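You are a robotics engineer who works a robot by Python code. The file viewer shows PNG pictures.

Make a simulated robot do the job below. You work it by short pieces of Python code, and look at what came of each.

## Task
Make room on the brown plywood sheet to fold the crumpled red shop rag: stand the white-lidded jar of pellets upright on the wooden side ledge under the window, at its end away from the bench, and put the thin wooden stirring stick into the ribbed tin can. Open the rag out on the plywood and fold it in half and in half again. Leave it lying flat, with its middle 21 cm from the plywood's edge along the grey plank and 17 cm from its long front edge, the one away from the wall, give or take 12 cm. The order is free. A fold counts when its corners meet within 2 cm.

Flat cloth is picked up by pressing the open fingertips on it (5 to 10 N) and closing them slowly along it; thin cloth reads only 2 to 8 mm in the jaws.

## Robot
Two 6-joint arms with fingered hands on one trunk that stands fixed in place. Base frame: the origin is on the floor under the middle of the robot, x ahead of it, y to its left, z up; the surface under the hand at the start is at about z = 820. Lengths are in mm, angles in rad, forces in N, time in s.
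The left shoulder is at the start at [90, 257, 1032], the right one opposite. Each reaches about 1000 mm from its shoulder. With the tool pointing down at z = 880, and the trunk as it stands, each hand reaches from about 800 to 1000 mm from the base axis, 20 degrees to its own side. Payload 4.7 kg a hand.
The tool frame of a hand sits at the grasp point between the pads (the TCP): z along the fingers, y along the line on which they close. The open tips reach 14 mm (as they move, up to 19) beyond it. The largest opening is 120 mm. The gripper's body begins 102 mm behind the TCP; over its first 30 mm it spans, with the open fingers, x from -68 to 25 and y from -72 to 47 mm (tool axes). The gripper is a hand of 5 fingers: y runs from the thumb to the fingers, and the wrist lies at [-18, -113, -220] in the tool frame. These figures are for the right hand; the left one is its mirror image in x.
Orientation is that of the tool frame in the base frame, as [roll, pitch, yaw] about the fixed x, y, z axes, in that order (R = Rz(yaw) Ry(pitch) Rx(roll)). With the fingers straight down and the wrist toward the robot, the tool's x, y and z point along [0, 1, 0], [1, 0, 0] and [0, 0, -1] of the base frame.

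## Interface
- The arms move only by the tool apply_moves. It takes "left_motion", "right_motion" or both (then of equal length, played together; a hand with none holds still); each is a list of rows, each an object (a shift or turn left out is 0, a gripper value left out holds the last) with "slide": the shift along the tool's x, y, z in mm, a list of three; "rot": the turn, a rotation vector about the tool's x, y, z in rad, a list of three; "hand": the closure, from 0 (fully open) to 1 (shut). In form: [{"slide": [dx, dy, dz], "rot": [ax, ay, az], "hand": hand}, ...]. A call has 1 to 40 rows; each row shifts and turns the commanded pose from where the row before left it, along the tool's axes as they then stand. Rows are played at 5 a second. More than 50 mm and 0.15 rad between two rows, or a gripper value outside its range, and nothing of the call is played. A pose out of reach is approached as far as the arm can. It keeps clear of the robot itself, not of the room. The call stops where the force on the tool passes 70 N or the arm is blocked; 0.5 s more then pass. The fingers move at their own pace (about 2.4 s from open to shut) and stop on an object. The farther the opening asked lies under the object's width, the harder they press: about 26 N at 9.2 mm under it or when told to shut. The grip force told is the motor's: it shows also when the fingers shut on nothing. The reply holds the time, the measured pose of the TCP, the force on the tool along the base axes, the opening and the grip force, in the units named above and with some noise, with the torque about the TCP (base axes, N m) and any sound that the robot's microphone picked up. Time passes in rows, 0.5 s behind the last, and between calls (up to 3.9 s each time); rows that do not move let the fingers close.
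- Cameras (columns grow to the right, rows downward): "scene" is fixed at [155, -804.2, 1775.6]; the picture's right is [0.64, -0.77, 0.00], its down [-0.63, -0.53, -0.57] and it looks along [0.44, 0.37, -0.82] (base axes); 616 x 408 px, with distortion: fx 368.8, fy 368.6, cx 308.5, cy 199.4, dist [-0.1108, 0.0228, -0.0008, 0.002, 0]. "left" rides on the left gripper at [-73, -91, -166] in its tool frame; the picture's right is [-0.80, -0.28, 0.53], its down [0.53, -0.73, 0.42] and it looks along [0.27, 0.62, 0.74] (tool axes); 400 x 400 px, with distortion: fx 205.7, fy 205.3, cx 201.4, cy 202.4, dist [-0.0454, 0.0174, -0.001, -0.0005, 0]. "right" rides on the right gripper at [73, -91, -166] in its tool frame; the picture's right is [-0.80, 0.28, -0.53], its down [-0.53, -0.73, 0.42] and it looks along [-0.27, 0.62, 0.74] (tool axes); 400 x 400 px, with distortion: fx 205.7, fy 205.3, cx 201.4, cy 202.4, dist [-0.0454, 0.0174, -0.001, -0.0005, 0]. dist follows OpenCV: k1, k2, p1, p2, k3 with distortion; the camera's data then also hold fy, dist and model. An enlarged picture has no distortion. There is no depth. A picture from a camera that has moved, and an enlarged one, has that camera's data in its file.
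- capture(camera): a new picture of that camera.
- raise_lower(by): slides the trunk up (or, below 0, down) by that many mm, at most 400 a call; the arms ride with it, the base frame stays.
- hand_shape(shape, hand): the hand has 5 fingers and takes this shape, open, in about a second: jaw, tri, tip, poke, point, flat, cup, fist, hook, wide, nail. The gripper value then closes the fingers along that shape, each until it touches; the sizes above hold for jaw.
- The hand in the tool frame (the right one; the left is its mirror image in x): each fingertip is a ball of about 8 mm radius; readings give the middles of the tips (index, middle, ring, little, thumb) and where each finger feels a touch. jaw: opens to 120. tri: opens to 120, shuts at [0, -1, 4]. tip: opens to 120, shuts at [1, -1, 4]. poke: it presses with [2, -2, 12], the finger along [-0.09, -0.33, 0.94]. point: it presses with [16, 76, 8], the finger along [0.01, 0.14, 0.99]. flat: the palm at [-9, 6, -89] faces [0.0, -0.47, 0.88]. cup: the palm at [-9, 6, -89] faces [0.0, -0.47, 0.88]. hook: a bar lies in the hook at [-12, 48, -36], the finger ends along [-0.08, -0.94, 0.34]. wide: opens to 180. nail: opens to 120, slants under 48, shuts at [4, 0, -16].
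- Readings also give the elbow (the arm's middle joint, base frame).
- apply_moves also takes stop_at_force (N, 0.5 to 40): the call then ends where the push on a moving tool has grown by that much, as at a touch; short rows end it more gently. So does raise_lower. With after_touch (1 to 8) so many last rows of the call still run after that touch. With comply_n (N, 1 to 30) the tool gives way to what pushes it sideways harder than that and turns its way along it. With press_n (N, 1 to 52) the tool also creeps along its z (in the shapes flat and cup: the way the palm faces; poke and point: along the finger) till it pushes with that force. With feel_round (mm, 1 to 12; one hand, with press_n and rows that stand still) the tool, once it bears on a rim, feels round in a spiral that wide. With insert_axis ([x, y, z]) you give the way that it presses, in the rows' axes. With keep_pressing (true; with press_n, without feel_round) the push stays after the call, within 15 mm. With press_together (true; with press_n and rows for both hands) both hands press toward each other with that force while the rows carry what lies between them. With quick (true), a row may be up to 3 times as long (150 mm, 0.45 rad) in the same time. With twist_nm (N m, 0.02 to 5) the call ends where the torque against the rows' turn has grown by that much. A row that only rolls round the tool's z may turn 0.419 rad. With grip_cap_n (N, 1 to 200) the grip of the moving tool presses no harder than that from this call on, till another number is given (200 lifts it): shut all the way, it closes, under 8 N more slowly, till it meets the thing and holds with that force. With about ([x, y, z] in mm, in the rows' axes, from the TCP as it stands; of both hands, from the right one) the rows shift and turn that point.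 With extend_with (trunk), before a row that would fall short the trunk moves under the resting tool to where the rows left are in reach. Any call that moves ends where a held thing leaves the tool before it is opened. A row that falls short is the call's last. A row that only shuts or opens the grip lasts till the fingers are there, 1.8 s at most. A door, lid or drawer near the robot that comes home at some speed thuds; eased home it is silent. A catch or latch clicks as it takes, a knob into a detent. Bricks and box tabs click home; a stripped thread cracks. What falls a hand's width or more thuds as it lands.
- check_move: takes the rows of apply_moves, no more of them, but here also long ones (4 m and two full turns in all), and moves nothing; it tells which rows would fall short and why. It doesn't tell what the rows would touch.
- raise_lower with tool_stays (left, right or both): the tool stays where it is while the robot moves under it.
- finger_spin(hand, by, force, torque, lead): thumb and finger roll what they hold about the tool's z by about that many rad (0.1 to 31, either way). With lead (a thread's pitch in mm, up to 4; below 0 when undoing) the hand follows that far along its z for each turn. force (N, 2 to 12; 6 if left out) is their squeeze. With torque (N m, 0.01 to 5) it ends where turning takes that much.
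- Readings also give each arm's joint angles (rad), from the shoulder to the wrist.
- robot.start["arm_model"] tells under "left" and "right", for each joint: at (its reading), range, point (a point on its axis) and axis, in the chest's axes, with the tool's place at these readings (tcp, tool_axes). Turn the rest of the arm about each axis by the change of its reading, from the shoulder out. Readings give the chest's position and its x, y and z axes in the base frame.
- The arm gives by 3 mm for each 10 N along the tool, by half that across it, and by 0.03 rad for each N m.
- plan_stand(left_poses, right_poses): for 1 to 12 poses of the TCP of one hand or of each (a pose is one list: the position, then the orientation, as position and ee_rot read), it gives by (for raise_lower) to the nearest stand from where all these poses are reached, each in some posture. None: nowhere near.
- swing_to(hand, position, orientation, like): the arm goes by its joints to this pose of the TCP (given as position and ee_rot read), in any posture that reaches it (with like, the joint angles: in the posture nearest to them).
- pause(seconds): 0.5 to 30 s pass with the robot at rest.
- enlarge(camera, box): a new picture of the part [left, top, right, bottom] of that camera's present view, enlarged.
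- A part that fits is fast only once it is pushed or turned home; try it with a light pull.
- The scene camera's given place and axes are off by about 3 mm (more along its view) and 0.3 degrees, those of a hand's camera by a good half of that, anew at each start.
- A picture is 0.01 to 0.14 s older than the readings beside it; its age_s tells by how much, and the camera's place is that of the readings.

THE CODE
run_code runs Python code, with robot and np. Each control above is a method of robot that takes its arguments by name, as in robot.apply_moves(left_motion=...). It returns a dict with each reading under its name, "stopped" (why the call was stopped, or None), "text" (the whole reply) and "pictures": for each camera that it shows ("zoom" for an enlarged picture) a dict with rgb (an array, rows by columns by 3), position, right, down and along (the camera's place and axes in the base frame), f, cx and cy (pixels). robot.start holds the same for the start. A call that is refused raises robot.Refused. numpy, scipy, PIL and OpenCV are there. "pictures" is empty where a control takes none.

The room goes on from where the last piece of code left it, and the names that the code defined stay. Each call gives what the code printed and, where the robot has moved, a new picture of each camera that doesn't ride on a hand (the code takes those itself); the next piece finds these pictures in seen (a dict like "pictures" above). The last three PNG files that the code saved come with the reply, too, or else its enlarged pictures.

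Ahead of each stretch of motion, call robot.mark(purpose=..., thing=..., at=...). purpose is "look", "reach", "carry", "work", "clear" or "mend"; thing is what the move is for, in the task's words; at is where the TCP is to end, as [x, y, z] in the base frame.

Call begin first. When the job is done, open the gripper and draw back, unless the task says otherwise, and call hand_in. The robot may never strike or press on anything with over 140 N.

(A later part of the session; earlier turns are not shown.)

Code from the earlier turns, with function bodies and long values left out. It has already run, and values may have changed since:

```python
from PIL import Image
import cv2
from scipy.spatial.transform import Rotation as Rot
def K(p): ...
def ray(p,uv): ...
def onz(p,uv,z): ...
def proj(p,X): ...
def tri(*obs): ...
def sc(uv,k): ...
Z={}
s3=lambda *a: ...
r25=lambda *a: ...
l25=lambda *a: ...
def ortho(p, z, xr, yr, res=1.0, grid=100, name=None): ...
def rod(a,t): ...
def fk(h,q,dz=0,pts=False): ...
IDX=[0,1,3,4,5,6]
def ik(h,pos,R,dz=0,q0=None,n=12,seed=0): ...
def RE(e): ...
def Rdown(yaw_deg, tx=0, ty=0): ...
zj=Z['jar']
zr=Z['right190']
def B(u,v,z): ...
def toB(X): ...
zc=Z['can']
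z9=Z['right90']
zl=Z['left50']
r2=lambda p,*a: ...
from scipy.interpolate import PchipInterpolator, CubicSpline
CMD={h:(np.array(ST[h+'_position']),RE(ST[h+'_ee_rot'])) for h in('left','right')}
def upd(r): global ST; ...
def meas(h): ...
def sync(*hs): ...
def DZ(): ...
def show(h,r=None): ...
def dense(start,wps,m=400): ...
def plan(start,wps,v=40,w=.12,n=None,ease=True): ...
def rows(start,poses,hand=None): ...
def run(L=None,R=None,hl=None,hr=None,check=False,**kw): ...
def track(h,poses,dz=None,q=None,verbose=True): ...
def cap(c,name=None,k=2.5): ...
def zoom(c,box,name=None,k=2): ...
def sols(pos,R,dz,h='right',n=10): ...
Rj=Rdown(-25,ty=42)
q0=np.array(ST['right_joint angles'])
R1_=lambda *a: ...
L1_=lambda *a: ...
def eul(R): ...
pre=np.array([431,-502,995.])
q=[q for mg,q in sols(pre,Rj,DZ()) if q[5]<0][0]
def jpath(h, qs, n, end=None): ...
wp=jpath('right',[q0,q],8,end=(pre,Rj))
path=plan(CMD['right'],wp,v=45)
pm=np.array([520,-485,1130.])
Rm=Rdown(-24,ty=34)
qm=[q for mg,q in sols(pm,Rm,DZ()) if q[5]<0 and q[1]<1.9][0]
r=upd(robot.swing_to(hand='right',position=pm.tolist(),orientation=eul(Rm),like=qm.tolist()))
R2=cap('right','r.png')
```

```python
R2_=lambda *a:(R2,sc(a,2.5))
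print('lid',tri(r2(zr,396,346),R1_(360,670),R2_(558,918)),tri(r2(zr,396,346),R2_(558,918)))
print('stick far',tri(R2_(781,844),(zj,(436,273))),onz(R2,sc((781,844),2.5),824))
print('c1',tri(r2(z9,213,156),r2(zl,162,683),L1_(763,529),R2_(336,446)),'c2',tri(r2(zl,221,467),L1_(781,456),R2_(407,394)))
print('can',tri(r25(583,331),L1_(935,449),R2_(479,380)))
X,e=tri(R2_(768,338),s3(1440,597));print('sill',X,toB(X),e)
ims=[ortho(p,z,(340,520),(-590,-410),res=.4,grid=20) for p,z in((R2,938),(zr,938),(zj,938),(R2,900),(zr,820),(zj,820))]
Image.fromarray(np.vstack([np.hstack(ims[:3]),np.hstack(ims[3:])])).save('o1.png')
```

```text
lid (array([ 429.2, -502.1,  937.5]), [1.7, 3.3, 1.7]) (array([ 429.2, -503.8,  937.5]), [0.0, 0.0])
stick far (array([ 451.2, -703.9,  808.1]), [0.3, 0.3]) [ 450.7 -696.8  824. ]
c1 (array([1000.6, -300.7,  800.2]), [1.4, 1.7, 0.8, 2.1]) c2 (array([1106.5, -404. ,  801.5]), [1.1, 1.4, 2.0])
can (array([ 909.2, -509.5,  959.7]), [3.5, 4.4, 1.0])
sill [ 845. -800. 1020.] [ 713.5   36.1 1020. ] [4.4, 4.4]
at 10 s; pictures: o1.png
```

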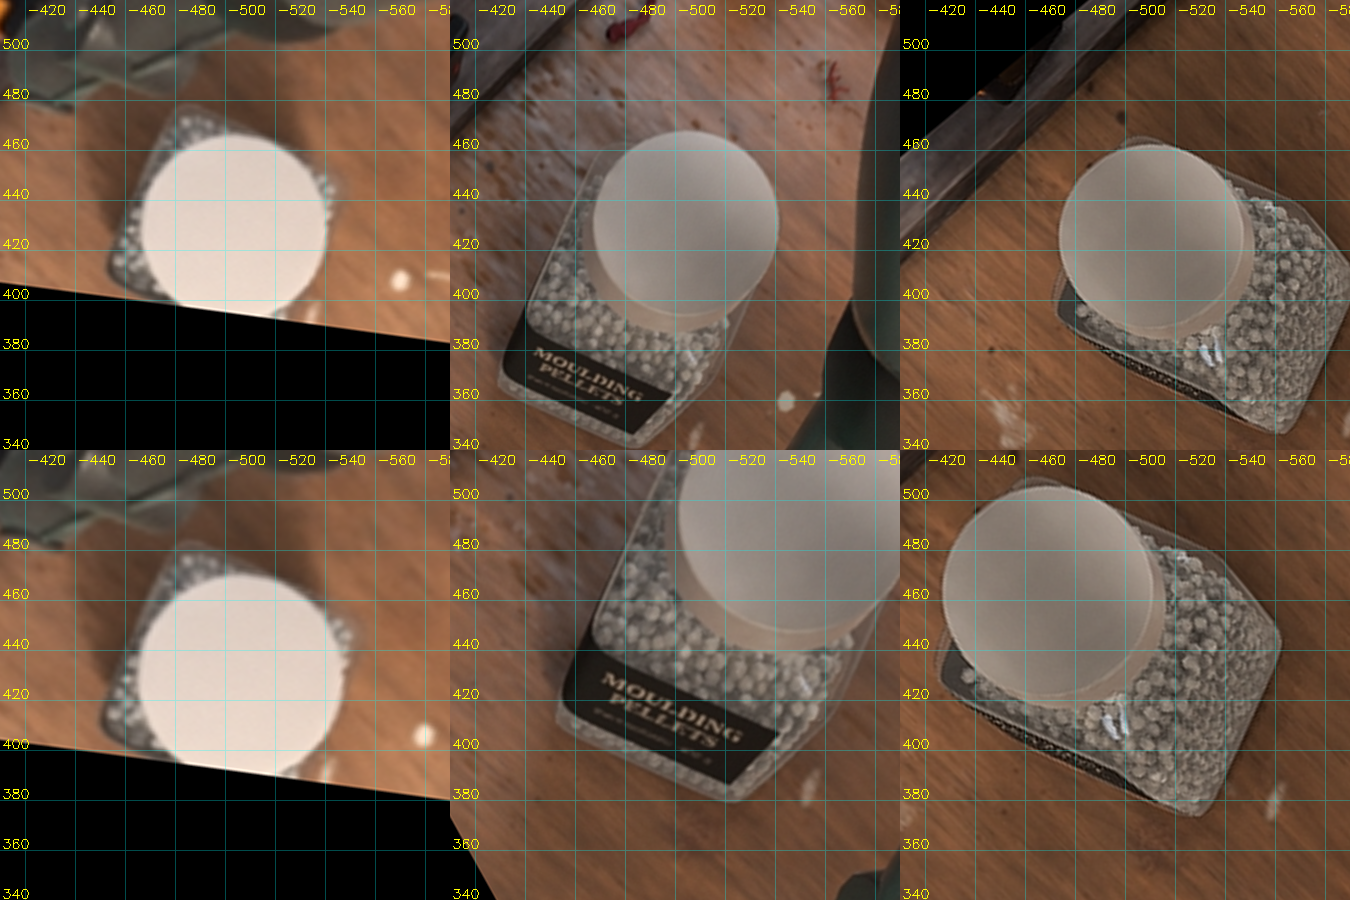

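```python
J=np.array([431,-498.5,876.]);sync('right')
path=plan(CMD['right'],[(np.array([447,-495,1010.]),Rj),(J+[0,0,70],Rj),(J,Rj)],v=35)
_=track('right',path)
r=run(R=path,check=True)
if 'short' not in r['text'].split('\n')[0] or 'no row' in r['text']:
    r=run(R=path)
    R3=cap('right','r.png')
```

```text
[ 514.9 -486.2 1118.8] e0 [-0.35, 1.76, 2.15, 0.99, -0.41, 1.57] mg0.36 el [  77. -688. 1414.] wr [ 355. -568. 1291.]
[ 498.2 -488.1 1099.7] e0 [-0.48, 1.81, 2.16, 0.68, -0.28, 1.88] mg0.35 el [  77. -684. 1434.] wr [ 336. -573. 1268.]
[ 478.3 -490.4 1072.5] e0 [-0.55, 1.74, 2.17, 0.52, -0.26, 1.97] mg0.34 el [  57. -690. 1407.] wr [ 314. -580. 1236.]
[ 461.3 -492.7 1043.3] e0 [-0.55, 1.6, 2.16, 0.61, -0.26, 1.77] mg0.36 el [  26. -693. 1357.] wr [ 294. -586. 1201.]
[ 447.8 -494.8 1012.3] e0 [-0.55, 1.45, 2.13, 0.78, -0.26, 1.49] mg0.39 el [  -4. -688. 1302.] wr [ 277. -592. 1165.]
[ 436.9 -497.1  980.3] e0 [-0.54, 1.33, 2.09, 0.92, -0.3, 1.24] mg0.42 el [ -26. -676. 1256.] wr [ 266. -595. 1132.]
[ 431.  -498.5  947.1] e0 [-0.51, 1.21, 2.04, 1.04, -0.34, 1.01] mg0.47 el [ -42. -660. 1209.] wr [ 260. -596. 1099.]
[ 431.  -498.5  913.3] e0 [-0.48, 1.09, 1.98, 1.13, -0.39, 0.81] mg0.54 el [ -49. -639. 1164.] wr [ 260. -596. 1065.]
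[ 431.  -498.5  887.9] e0 [-0.45, 1.01, 1.92, 1.18, -0.41, 0.69] mg0.59 el [ -52. -623. 1135.] wr [ 260. -596. 1040.]
[ 431.  -498.5  876. ] e0 [-0.44, 0.98, 1.9, 1.21, -0.42, 0.63] mg0.62 el [ -53. -616. 1123.] wr [ 260. -596. 1028.]
every row is in reach
right fingertips at the last pose, as now bent (base frame): [[494.0, -520.0, 880.0], [488.0, -533.0, 866.0], [481.0, -550.0, 856.0], [467.0, -574.0, 861.0], [367.0, -467.0, 876.0]]
right pos [ 506.7 -487.8 1104.3] B [ 253.5   54.5 1104.3] cmd-meas [ -75.7  -10.7 -228.3] rot err 0.115 F [-0.3, -0.3, -0.4] open 119.8 grip 0.1 q [-0.54, 1.92, 0.0, 2.17, 0.38, -0.24, 2.23] dz 340 stopped None
at 12 s; pictures: scene, r.png
```

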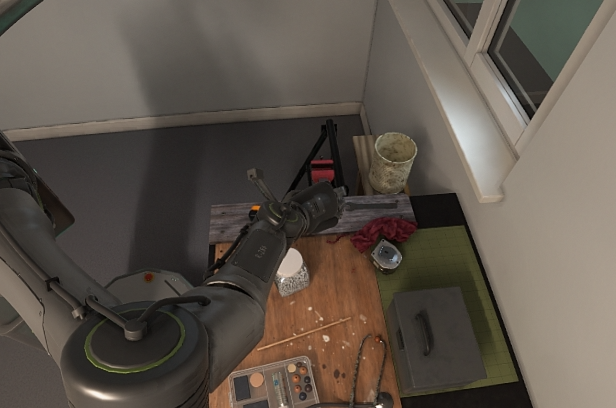

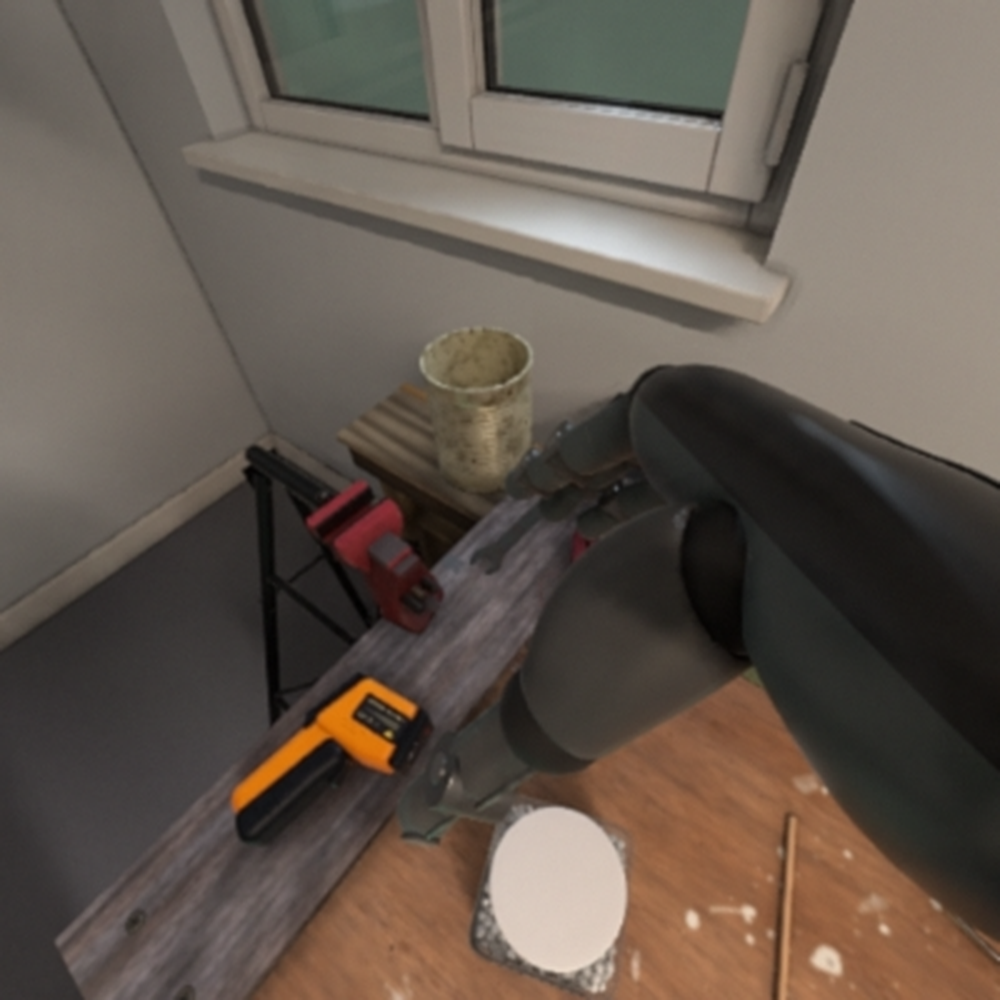

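```python
print(r['text']); print(r.keys())
```

```text
t: 11.7
left_position: [699.3, -123.0, 1542.4]
left_ee_rot: [-3.139, -0.003, 1.572]
left_force: [-0.7, 0.6, 0.8]
left_ft_torque: [0.05, -0.03, 0.01]
left_opening: 119.5
left_grasp_force: 0.0
left_shape: jaw
left_fingertips: [[-7.0, 68.3, 4.0], [12.7, 67.6, 5.2], [33.5, 69.1, 0.0], [50.8, 66.8, -21.8], [0.5, -69.4, 3.3]]
left_joint angles: [2.002, -0.035, 0.0, 0.763, 0.166, -2.026, 0.588]
left_elbow: [442.4, 65.8, 1520.0]
right_position: [506.7, -487.8, 1104.3]
right_ee_rot: [3.141, -0.619, 1.152]
right_force: [-0.3, -0.3, -0.4]
right_ft_torque: [-0.01, -0.02, 0.04]
right_opening: 119.8
right_grasp_force: 0.1
right_shape: jaw
right_fingertips: [[7.3, 68.3, 4.5], [-13.9, 67.7, 5.3], [-33.3, 68.5, 0.3], [-51.0, 66.6, -22.1], [0.3, -68.7, 2.4]]
right_joint angles: [-0.538, 1.916, 0.0, 2.173, 0.382, -0.244, 2.234]
right_elbow: [90.5, -674.1, 1474.6]
right hand out of reach, approached as far as the arm can: row 2 (row 2: the arm can't take that pose from this posture; short by 9.0 mm and 0.0 rad)
right joints allow a turn about the tool's z of: [1.222, -0.175]
trunk travel left (down, up): [-818.0, 122.0]
chest position: [4.8, -2.4, 1341.0]
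chest axes: [[1.0, 0.0, -0.0036], [0.0, 1.0, 0.0031], [0.0036, -0.0031, 1.0]]
dict_keys(['stopped', 'text', 't', 'left_position', 'left_ee_rot', 'left_force', 'left_ft_torque', 'left_opening', 'left_grasp_force', 'left_shape', 'left_fingertips', 'left_joint angles', 'left_elbow', 'right_position', 'right_ee_rot', 'right_force', 'right_ft_torque', 'right_opening', 'right_grasp_force', 'right_shape', 'right_fingertips', 'right_joint angles', 'right_elbow', 'right hand out of reach, approached as far as the arm can', "right joints allow a turn about the tool's z of", 'trunk travel left (down, up)', 'chest position', 'chest axes', 'pictures'])
at 12 s; pictures: none, as the robot has not moved
```

```python
def run(L=None,R=None,hl=None,hr=None,check=False,**kw):
    a={}
    if L is not None and R is not None:
        n=max(len(L),len(R));L=L+[L[-1]]*(n-len(L));R=R+[R[-1]]*(n-len(R))
    if L is not None:a['left_motion']=rows(CMD['left'],L,hl)
    if R is not None:a['right_motion']=rows(CMD['right'],R,hr)
    if check:
        r=robot.check_move(**a);print(r['text'].split('\n')[0]);return r['text'].startswith('every row')
    r=upd(robot.apply_moves(**a,**kw))
    std=set(robot.start.keys());ex={k:v for k,v in r.items() if k not in std}
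    if ex: print('EXTRA',ex)
    r['short']=any('out of reach' in k for k in r)
    for h,x in(('left',L),('right',R)):
        if x is not None:
            CMD[h]=x[-1]
            if r['stopped'] or r['short'] or 'press_n' in kw: sync(h)
            show(h)
    return r
sync('right')
path=plan(CMD['right'],[(np.array([508,-484,1055.]),Rdown(-24,ty=37)),(np.array([462,-492,990.]),Rdown(-25,ty=41)),(J+[0,0,70],Rj),(J,Rj)],v=35)
_=track('right',path)
if run(R=path,check=True):
    r=run(R=path)
    R3=cap('right','r.png')
```

```text
[ 507.4 -486.4 1093.5] e0 [-0.34, 1.64, 2.15, 0.97, -0.45, 1.49] mg0.36 el [  60. -694. 1367.] wr [ 345. -571. 1262.]
[ 508.  -484.4 1070.1] e0 [-0.29, 1.5, 2.14, 1.0, -0.54, 1.36] mg0.37 el [  50. -693. 1309.] wr [ 345. -571. 1237.]
[ 503.9 -484.7 1039.5] e0 [-0.29, 1.38, 2.11, 1.0, -0.56, 1.27] mg0.40 el [  37. -686. 1260.] wr [ 339. -574. 1202.]
[ 484.7 -487.9 1015.2] e0 [-0.37, 1.34, 2.1, 0.96, -0.48, 1.26] mg0.41 el [  15. -682. 1250.] wr [ 318. -580. 1174.]
[ 463.7 -491.7  992.4] e0 [-0.44, 1.31, 2.09, 0.95, -0.41, 1.22] mg0.42 el [  -7. -677. 1241.] wr [ 294. -587. 1147.]
[ 443.2 -495.9  969.2] e0 [-0.49, 1.27, 2.07, 0.97, -0.36, 1.14] mg0.44 el [ -27. -670. 1229.] wr [ 273. -592. 1122.]
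[ 431.  -498.5  941.7] e0 [-0.51, 1.19, 2.03, 1.06, -0.35, 0.97] mg0.48 el [ -43. -657. 1201.] wr [ 260. -596. 1094.]
[ 431.  -498.5  910.4] e0 [-0.47, 1.08, 1.97, 1.14, -0.39, 0.8] mg0.54 el [ -50. -637. 1160.] wr [ 260. -596. 1062.]
[ 431.  -498.5  886.9] e0 [-0.45, 1.01, 1.92, 1.19, -0.41, 0.68] mg0.59 el [ -52. -622. 1134.] wr [ 260. -596. 1039.]
[ 431.  -498.5  876. ] e0 [-0.44, 0.98, 1.9, 1.21, -0.42, 0.63] mg0.62 el [ -53. -615. 1123.] wr [ 260. -596. 1028.]
every row is in reach
EXTRA {"right joints allow a turn about the tool's z of": [2.443, 0.0]}
right pos [ 427.8 -495.   880.8] B [202.8 115.4 880.8] cmd-meas [ 3.2 -3.5 -4.8] rot err 0.003 F [-0.6, -0.3, 0.0] open 118.1 grip 0.0 q [-0.47, 1.0, 0.0, 1.94, 1.16, -0.41, 0.69] dz 340 stopped None
at 16 s; pictures: scene, r.png
```

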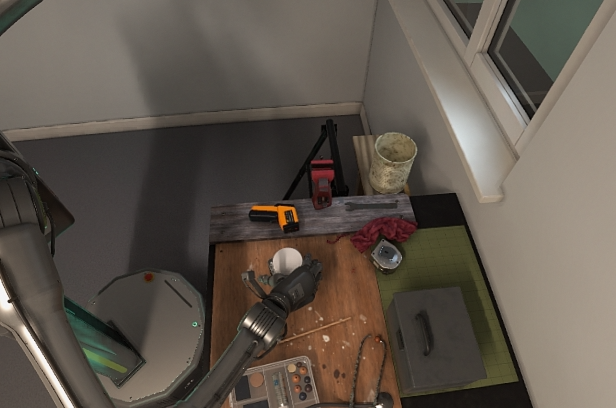

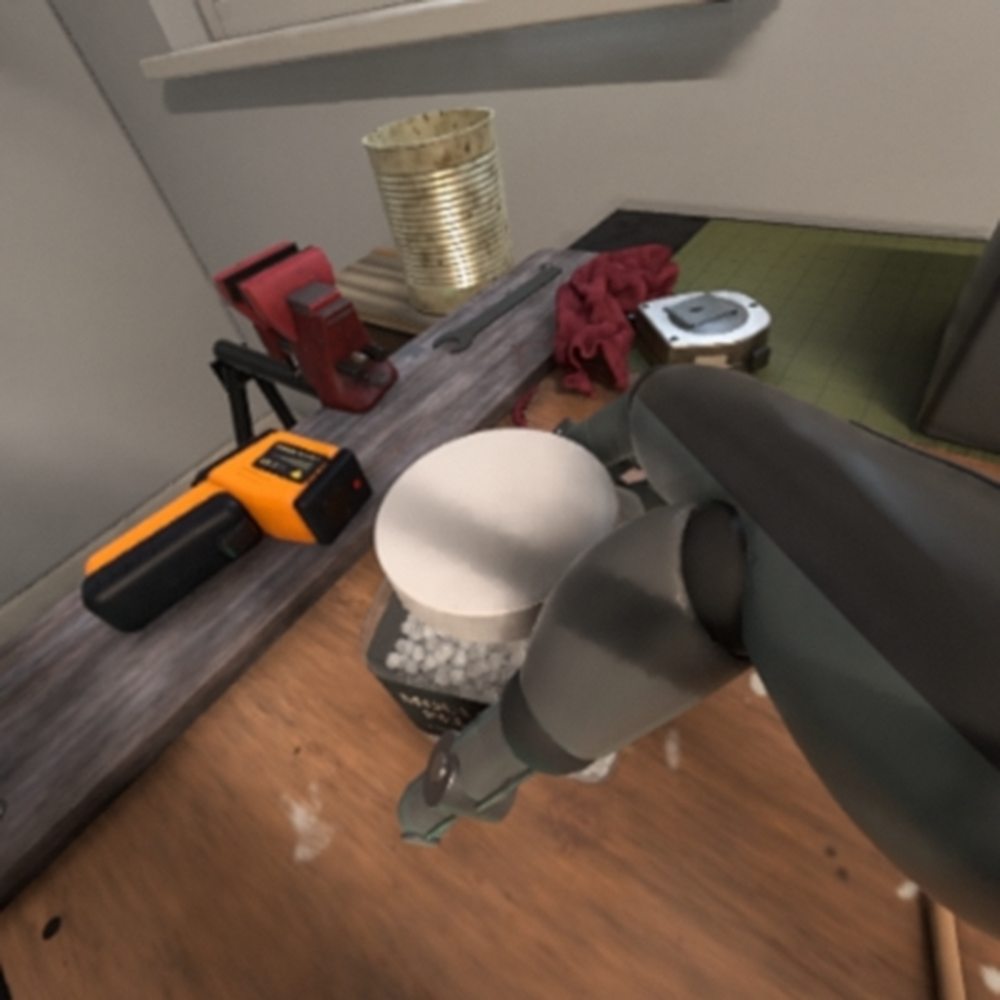

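```python
print(r['text'])
Z['ragR3']=zoom('right',[205,80,305,180],'z1.png',2.5)
zs=zoom('scene',[235,225,335,325],'z2.png',2)
print(tri(r2(zr,396,346),R2_(558,918),(R3,sc((503,513),2.5))))
```

```text
t: 15.7
left_position: [699.2, -123.1, 1542.5]
left_ee_rot: [-3.139, -0.003, 1.572]
left_force: [-0.6, -0.1, 0.3]
left_ft_torque: [0.01, 0.0, 0.0]
left_opening: 119.5
left_grasp_force: 0.0
left_shape: jaw
left_fingertips: [[-7.0, 68.3, 4.0], [12.7, 67.6, 5.2], [33.5, 69.1, 0.0], [50.8, 66.8, -21.8], [0.5, -69.4, 3.3]]
left_joint angles: [2.005, -0.035, 0.0, 0.756, 0.166, -2.023, 0.586]
left_elbow: [442.0, 64.9, 1523.1]
right_position: [427.8, -495.0, 880.8]
right_ee_rot: [-3.141, -0.736, 1.135]
right_force: [-0.6, -0.3, 0.0]
right_ft_torque: [-0.02, 0.01, 0.03]
right_opening: 118.1
right_grasp_force: 0.0
right_shape: jaw
right_fingertips: [[7.1, 67.3, 3.8], [-13.9, 67.7, 5.3], [-33.3, 68.5, 0.3], [-51.0, 66.6, -22.1], [0.3, -68.7, 2.4]]
right_joint angles: [-0.468, 0.995, 0.0, 1.936, 1.161, -0.408, 0.691]
right_elbow: [-59.6, -619.3, 1132.1]
right joints allow a turn about the tool's z of: [2.443, 0.0]
trunk travel left (down, up): [-818.0, 122.0]
chest position: [4.0, -3.6, 1342.0]
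chest axes: [[1.0, 0.0, -0.0031], [0.0, 1.0, 0.003], [0.0031, -0.003, 1.0]]
(array([ 429.6, -504.6,  934.4]), [1.1, 0.8, 0.9])
at 16 s; pictures: z1.png, z2.png
```

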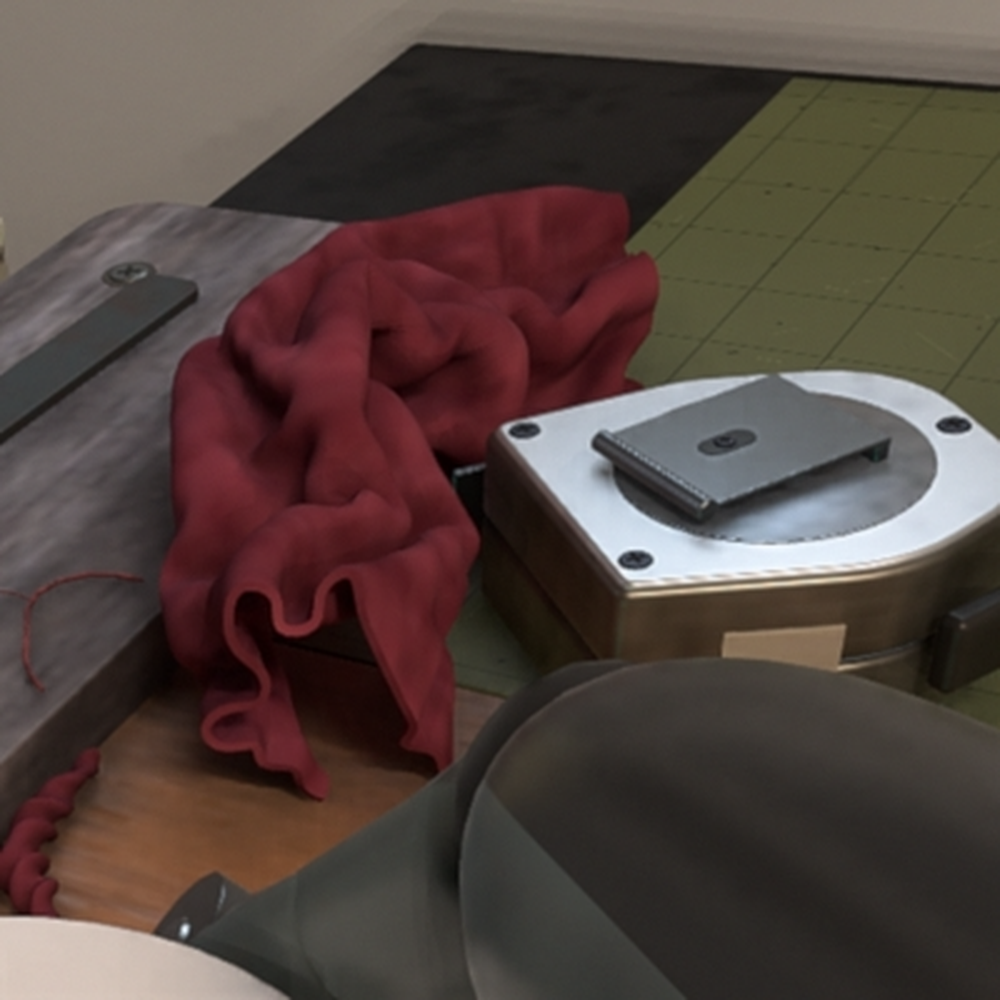

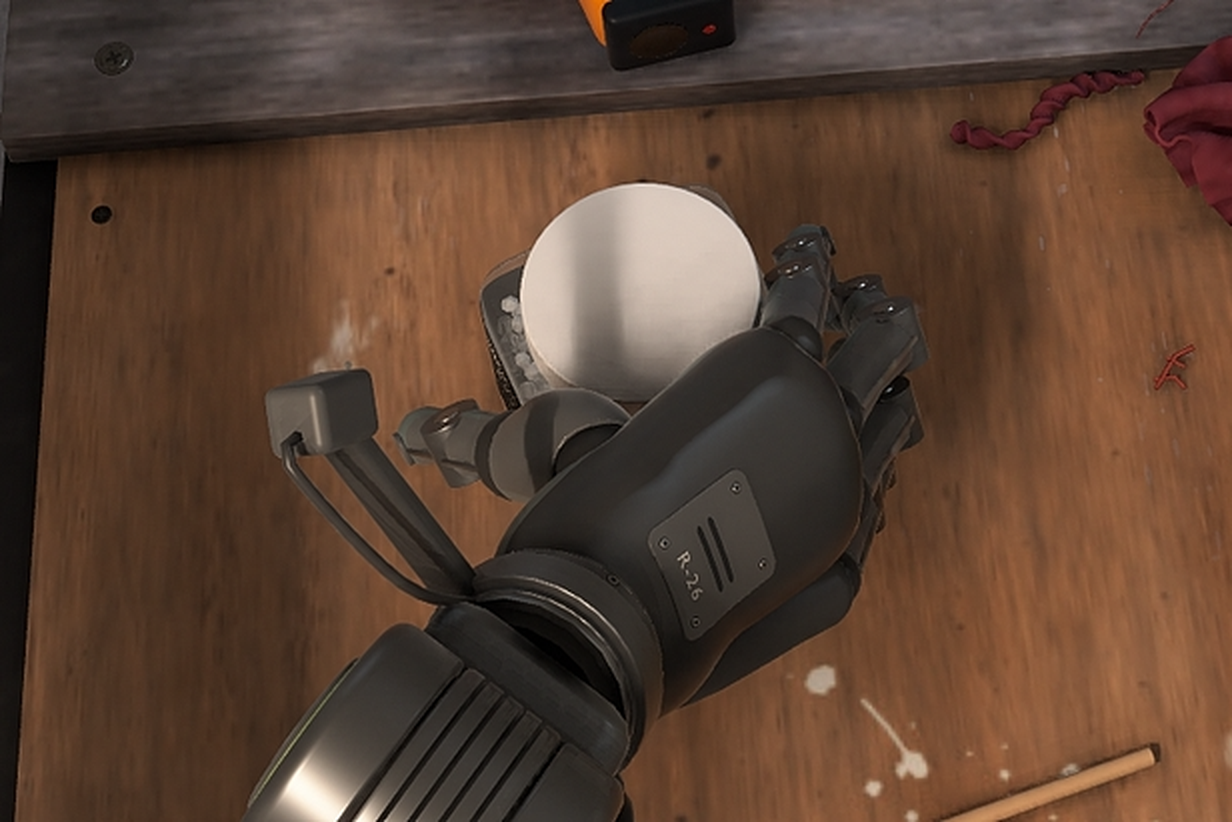

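```python
sync('right');J=np.array([431,-499.5,875.5])
r=run(R=[(J,Rj),(J,Rj),(J,Rj)],hr=[0.05,0.15,1.0])
print([l for l in r['text'].split('\n') if 'right' in l])
```

```text
EXTRA {'left_mean force': [-0.04, -0.2, -0.2], 'right_mean force': [-1.21, 1.73, 3.18], 'right_touch': [[9.4, 48.2, -33.2], [-12.6, 48.9, 4.8], None, None, [2.4, -39.4, -39.0]], "right joints allow a turn about the tool's z of": [2.618, 0.0]}
right pos [ 430.1 -499.5  876.1] B [207.6 117.  876.1] cmd-meas [ 0.9  0.  -0.6] rot err 0.006 F [-0.8, 2.0, 3.3] open 101.9 grip 25.7 q [-0.46, 0.99, 0.0, 1.91, 1.2, -0.41, 0.65] dz 339 stopped None
['right_position: [430.1, -499.5, 876.1]', 'right_ee_rot: [-3.134, -0.731, 1.127]', 'right_force: [-0.8, 2.0, 3.3]', 'right_mean force: [-1.21, 1.73, 3.18]', 'right_ft_torque: [-0.06, 0.19, -0.05]', 'right_opening: 101.9', 'right_grasp_force: 25.7', 'right_shape: jaw', 'right_fingertips: [[6.9, 54.6, 4.8], [-13.1, 55.9, 5.2], [-33.0, 57.8, -0.5], [-50.9, 56.7, -17.1], [0.7, -46.5, 7.4]]', 'right_touch: [[9.4, 48.2, -33.2], [-12.6, 48.9, 4.8], -, -, [2.4, -39.4, -39.0]]', 'right_joint angles: [-0.456, 0.99, 0.0, 1.911, 1.196, -0.414, 0.651]', 'right_elbow: [-51.5, -615.7, 1126.7]', "right joints allow a turn about the tool's z of: [2.618, 0.0]"]
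at 17 s; pictures: scene
```

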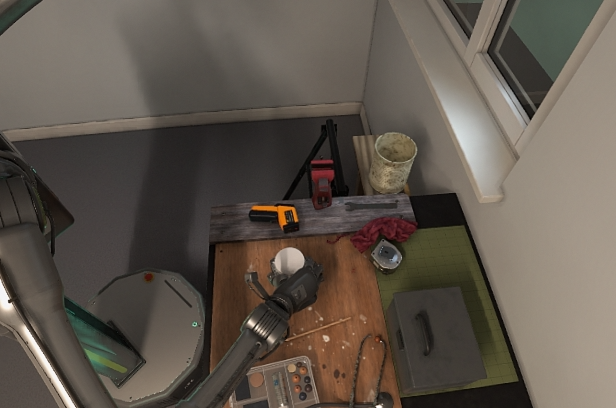

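```python
PL=np.array([1006,-395,858.])
robot.mark(purpose='carry',thing='white-lidded jar of pellets',at=PL.tolist())
def info(r,h='right'): print([l for l in r['text'].split('\n') if l.startswith(h) and any(k in l for k in('touch','fingertips','torque'))])
path=plan(CMD['right'],[(J+[0,0,35],Rj),(J+[25,3,85],Rj)],v=25)
r=run(R=path);info(r)
R4=cap('right','r.png');zs=zoom('scene',[235,205,335,305],'z2.png',2)
```

```text
EXTRA {'right_touch': [[9.1, 48.0, -33.7], [-12.6, 48.5, 4.3], None, None, [1.1, -37.8, -39.7]], "right joints allow a turn about the tool's z of": [2.269, 0.0]}
right pos [ 456.1 -498.7  960.6] B [225.4  98.  960.6] cmd-meas [-0.1  2.2 -0.1] rot err 0.005 F [1.2, -0.4, -5.2] open 102.3 grip 26.0 q [-0.46, 1.23, 0.0, 2.05, 1.01, -0.39, 1.08] dz 340 stopped None
['right_ft_torque: [0.03, 0.02, 0.0]', 'right_fingertips: [[6.7, 54.3, 6.5], [-13.1, 55.9, 5.2], [-33.0, 57.8, -0.5], [-50.9, 56.7, -17.1], [-0.3, -45.9, 5.6]]', 'right_touch: [[9.1, 48.0, -33.7], [-12.6, 48.5, 4.3], -, -, [1.1, -37.8, -39.7]]']
at 19 s; pictures: scene, r.png, z2.png
```

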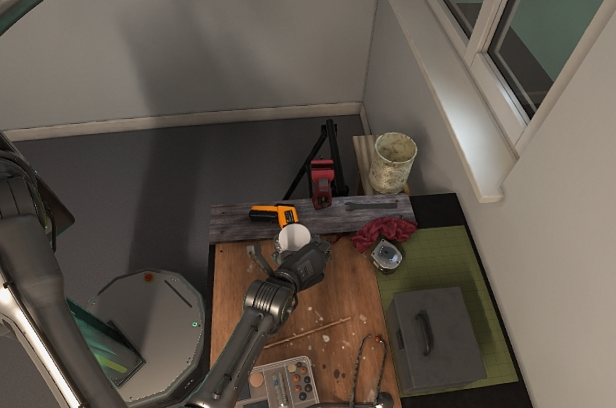

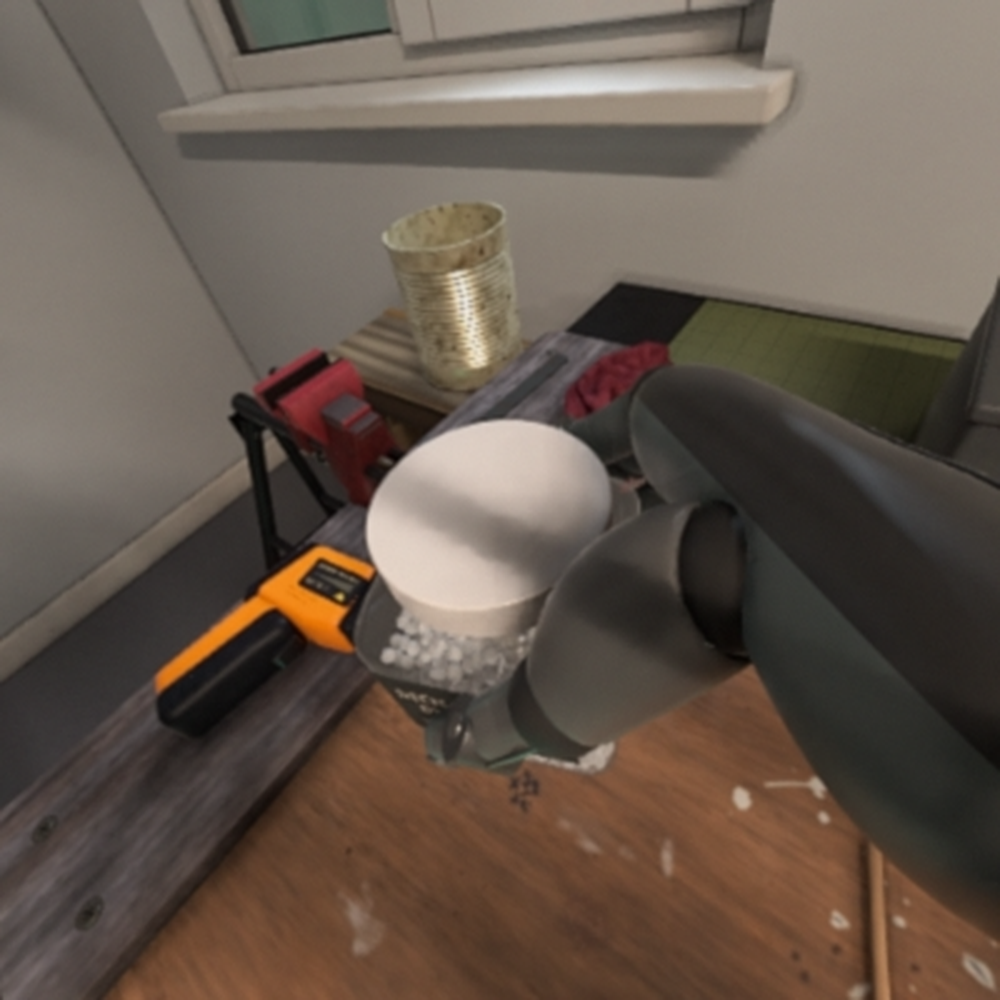

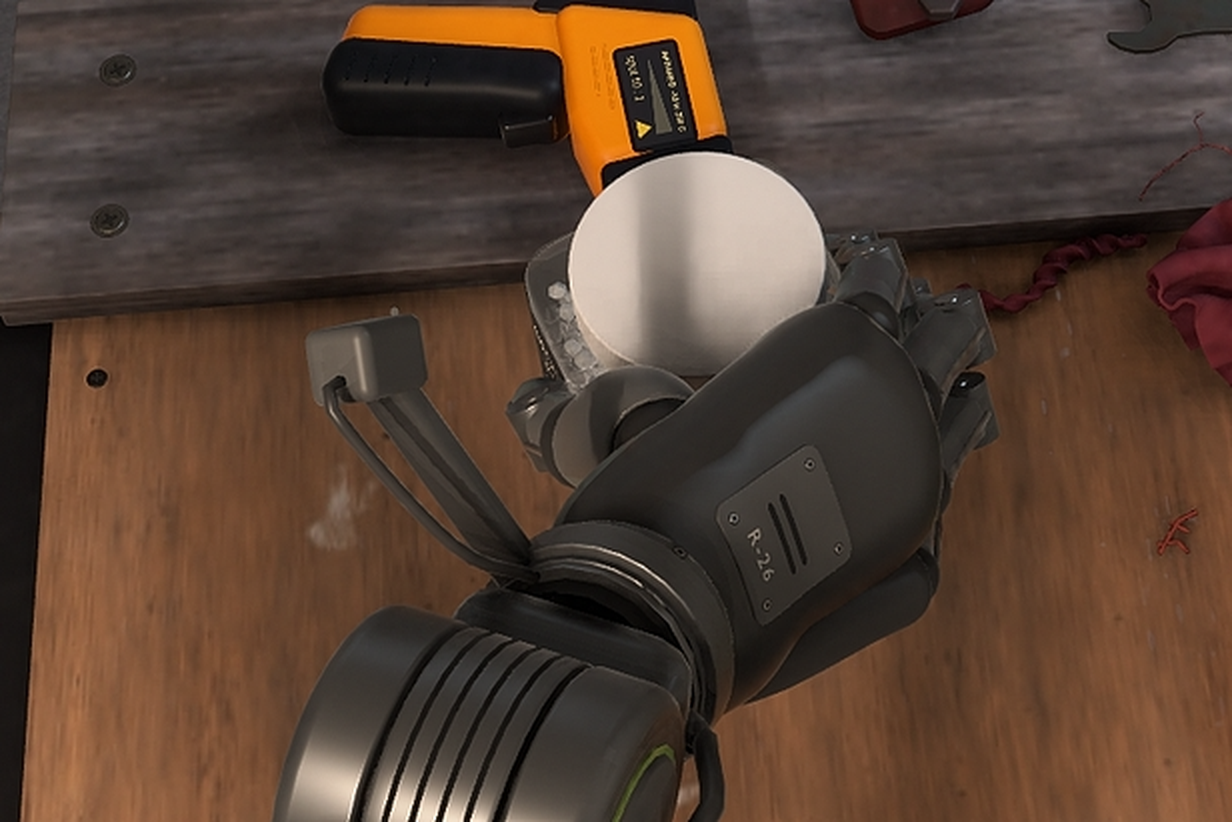

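```python
zL1=zoom('left',[290,140,400,250],'z1.png',2)
zR4=zoom('right',[120,60,230,170])
for z in (958,):
    ims=[ortho(p,z,(820,1000),(-600,-420),res=.4,grid=20) for p in(zL1,zR4,R2,z9,zl,zc)]
Image.fromarray(np.vstack([np.hstack(ims[:3]),np.hstack(ims[3:])])).save('o1.png')
ims=[ortho(p,801,(820,1140),(-600,-280),res=.5,grid=20) for p in(zL1,zl)]
Image.fromarray(np.hstack(ims)).save('o2.png')
```

```text
at 19 s; pictures: z1.png, o1.png, o2.png
```

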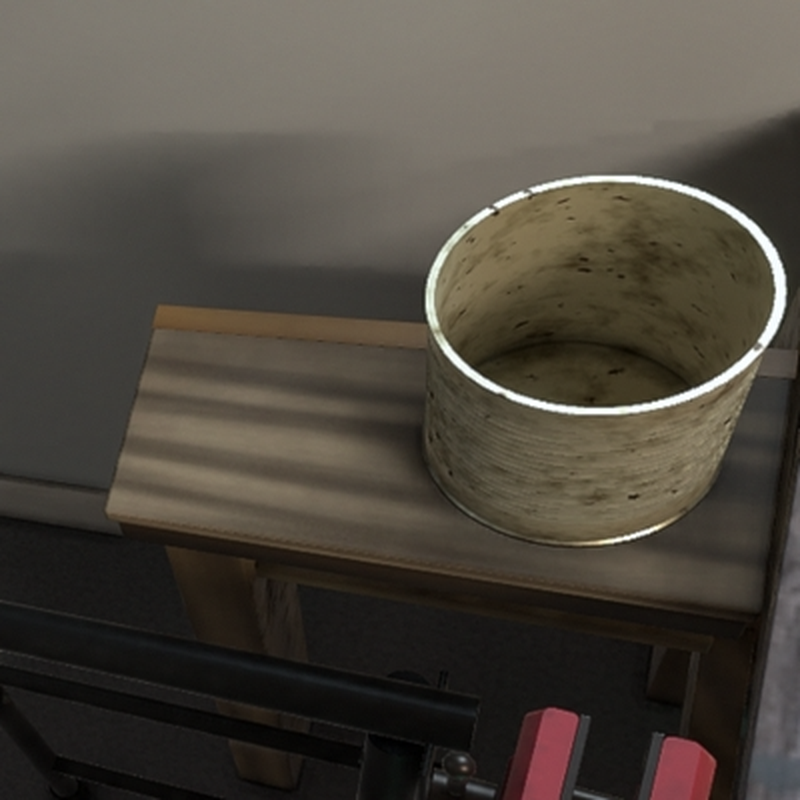

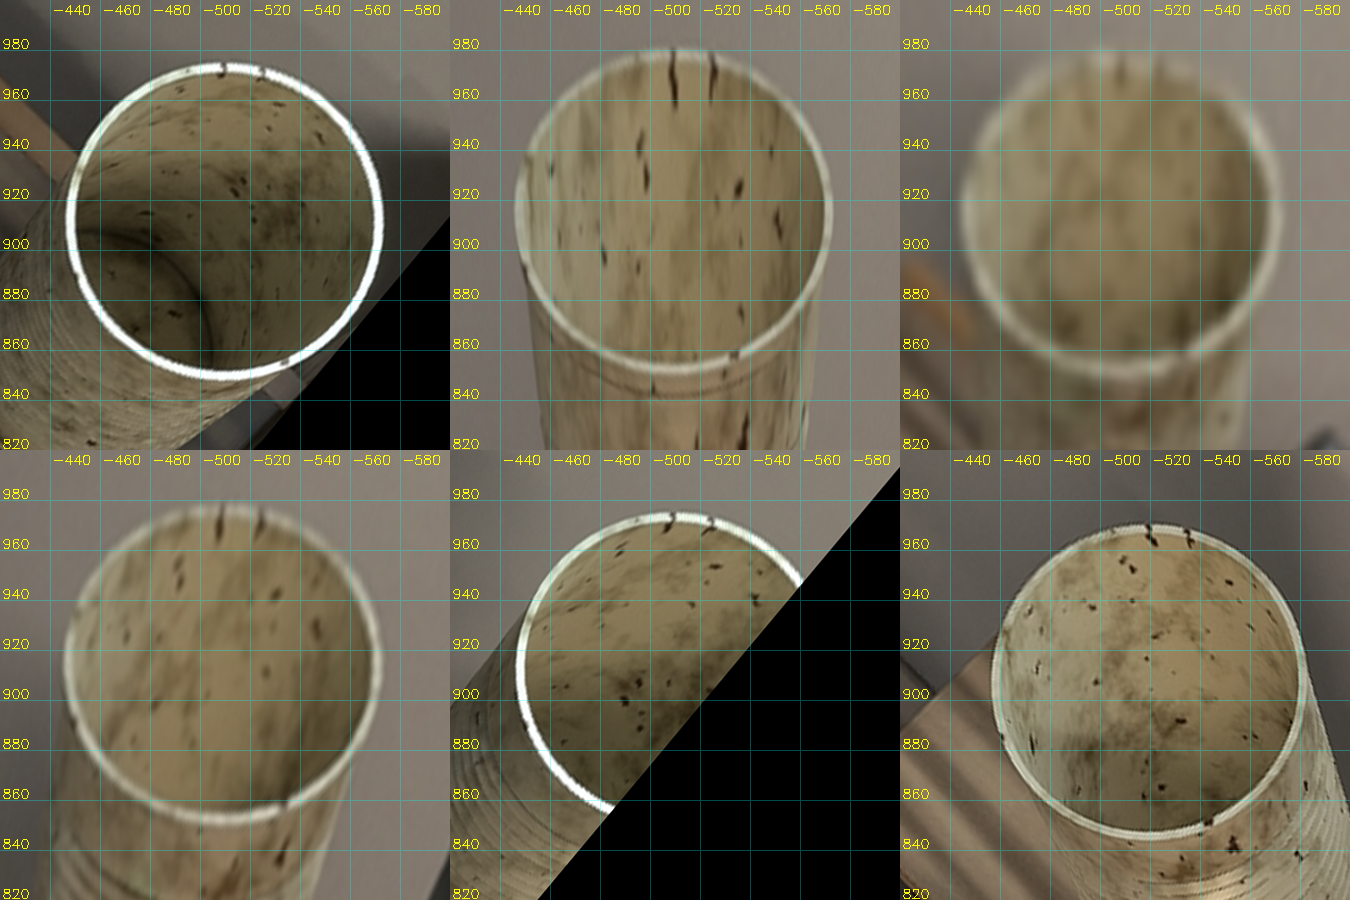

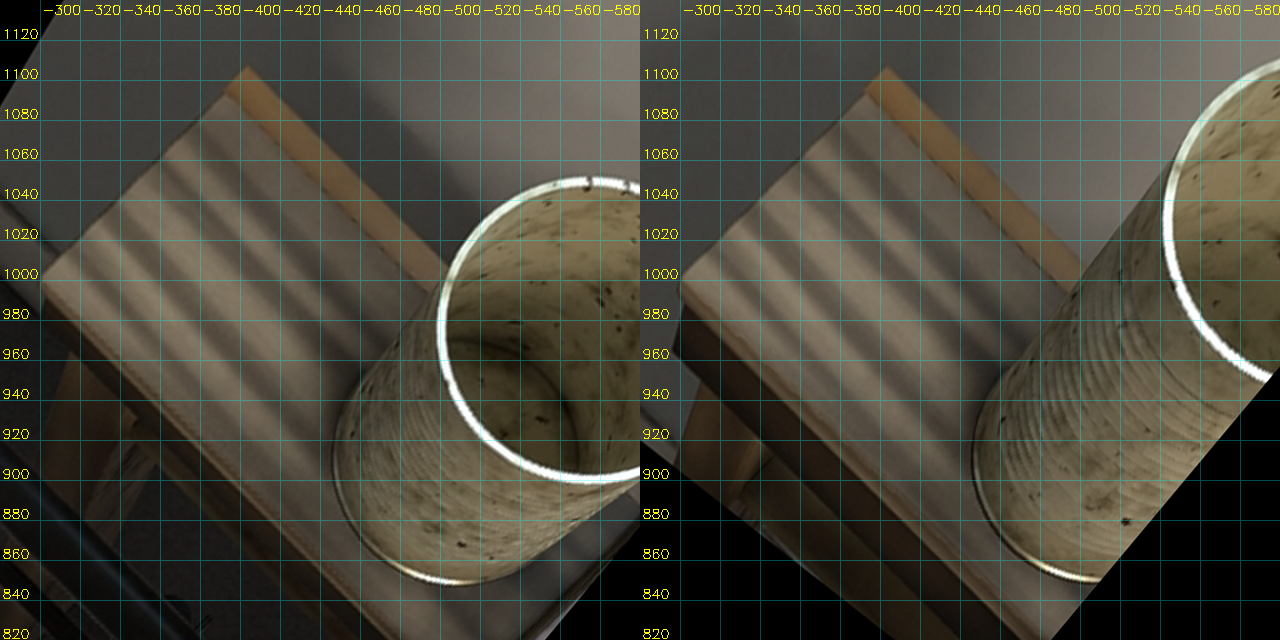

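```python
HS=np.array([[7,55,5,9],[9,58,-33,11],[10,42,-75,14],[-13,56,5,9],[-13,63,-35,11],[-12,45,-78,14],[-33,58,0,9],[-34,62,-40,11],[-33,42,-80,14],[-51,57,-17,9],[-54,54,-52,11],[-54,34,-85,14],[-52,12,-110,16],[-48,-20,-140,20],[-40,-50,-160,25],[0,-46,6,9],[0,-52,-40,13]],float)
p,R=meas('right')
im=cv2.resize(zs['rgb'],None,fx=2,fy=2,interpolation=cv2.INTER_CUBIC)
for s in HS:
    X=p+R@s[:3];uv=(proj(zs,X)[0]+.5)*2;rr=s[3]*zs['f']*2/((X-zs['position'])@zs['along'])
    cv2.circle(im,tuple(uv.astype(int).tolist()),int(rr),(0,255,0),1)
Image.fromarray(im).save('z2.png')
CAN=np.array([912,-509.])
def clear(tcp,R):
    X=tcp+HS[:,:3]@R.T;d=np.linalg.norm(X[:,:2]-CAN,axis=1)-63;dzz=np.maximum(X[:,2]-959,0)
    return (np.hypot(np.maximum(d,0),dzz)+np.minimum(d,0)*(dzz==0)-HS[:,3]).min()
def tcpfor(u,v,yaw,ty=42):
    R=Rdown(yaw,ty=ty);jt=Rj.T@(np.array([429.6,-504.6,820])-np.array([430.1,-499.5,876.1]))+[0,3,0]
    return B(u,v,801)-R@jt,R
print(toB([1002,-301,0]),toB([1106,-403,0]),toB([912,-509,0]))
for u,v in((522,-372),(530,-368),(525,-378),(540,-372)):
  for yaw in(-70,-76,-82,-88):
    t,R=tcpfor(u,v,yaw);w=t+R@[-18,-113,-220]
    e,q=ik('right',t,R,30,q0=[1.2,.3,0,.5,-.3,-1,1.7],n=0)[0]
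    print(u,v,yaw,t,'clear %.0f'%clear(t,R),'wrist',w,'e%.1f'%e,q[IDX].round(2).tolist())
```

```text
[ 471.6 -427.8    0. ] [ 617.3 -429.2    0. ] [ 555.1 -217.1    0. ]
522 -372 -70 [1001.1 -370.   857.1] clear -3 wrist [ 811.5 -318.7 1008.5] e0.0 [1.17, 0.36, 0.76, -0.15, -1.13, 1.57]
522 -372 -76 [1001.7 -370.3  857.1] clear 0 wrist [ 818.6 -299.5 1008.5] e0.0 [1.2, 0.33, 0.71, -0.25, -1.16, 1.68]
522 -372 -82 [1002.3 -370.7  857.1] clear 4 wrist [ 827.5 -281.2 1008.5] e0.0 [1.25, 0.31, 0.62, -0.35, -1.18, 1.81]
522 -372 -88 [1002.8 -371.2  857.1] clear 9 wrist [ 838.4 -263.9 1008.5] e0.0 [1.32, 0.29, 0.47, -0.44, -1.18, 1.94]
530 -368 -70 [1003.9 -378.5  857.1] clear -10 wrist [ 814.4 -327.2 1008.5] e0.0 [1.18, 0.37, 0.73, -0.14, -1.11, 1.56]
530 -368 -76 [1004.5 -378.8  857.1] clear -6 wrist [ 821.4 -308.  1008.5] e0.0 [1.21, 0.35, 0.68, -0.24, -1.14, 1.68]
530 -368 -82 [1005.1 -379.2  857.1] clear -3 wrist [ 830.4 -289.7 1008.5] e0.0 [1.26, 0.32, 0.58, -0.34, -1.16, 1.81]
530 -368 -88 [1005.6 -379.7  857.1] clear 2 wrist [ 841.2 -272.4 1008.5] e0.0 [1.34, 0.3, 0.41, -0.43, -1.15, 1.95]
525 -378 -70 [1007.5 -367.9  857.1] clear 1 wrist [ 817.9 -316.6 1008.5] e0.0 [1.2, 0.36, 0.71, -0.15, -1.1, 1.57]
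525 -378 -76 [1008.1 -368.2  857.1] clear 5 wrist [ 824.9 -297.4 1008.5] e0.0 [1.23, 0.33, 0.64, -0.26, -1.13, 1.7]
525 -378 -82 [1008.6 -368.6  857.1] clear 8 wrist [ 833.9 -279.1 1008.5] e0.0 [1.28, 0.31, 0.54, -0.36, -1.14, 1.83]
525 -378 -88 [1009.2 -369.1  857.1] clear 13 wrist [ 844.8 -261.7 1008.5] e0.0 [1.38, 0.28, 0.32, -0.45, -1.11, 1.99]
540 -372 -70 [1013.8 -382.7  857.1] clear -12 wrist [ 824.3 -331.5 1008.5] e0.0 [1.22, 0.38, 0.62, -0.14, -1.04, 1.56]
540 -372 -76 [1014.4 -383.1  857.1] clear -6 wrist [ 831.3 -312.3 1008.5] e0.0 [1.26, 0.35, 0.55, -0.25, -1.07, 1.7]
540 -372 -82 [1015.  -383.5  857.1] clear -2 wrist [ 840.3 -293.9 1008.5] e0.0 [1.33, 0.33, 0.42, -0.35, -1.07, 1.84]
540 -372 -88 [1015.5 -383.9  857.1] clear 1 wrist [ 851.1 -276.6 1008.5] e3.8 [1.44, 0.3, 0.17, -0.46, -1.01, 2.02]
at 19 s; pictures: z2.png
```

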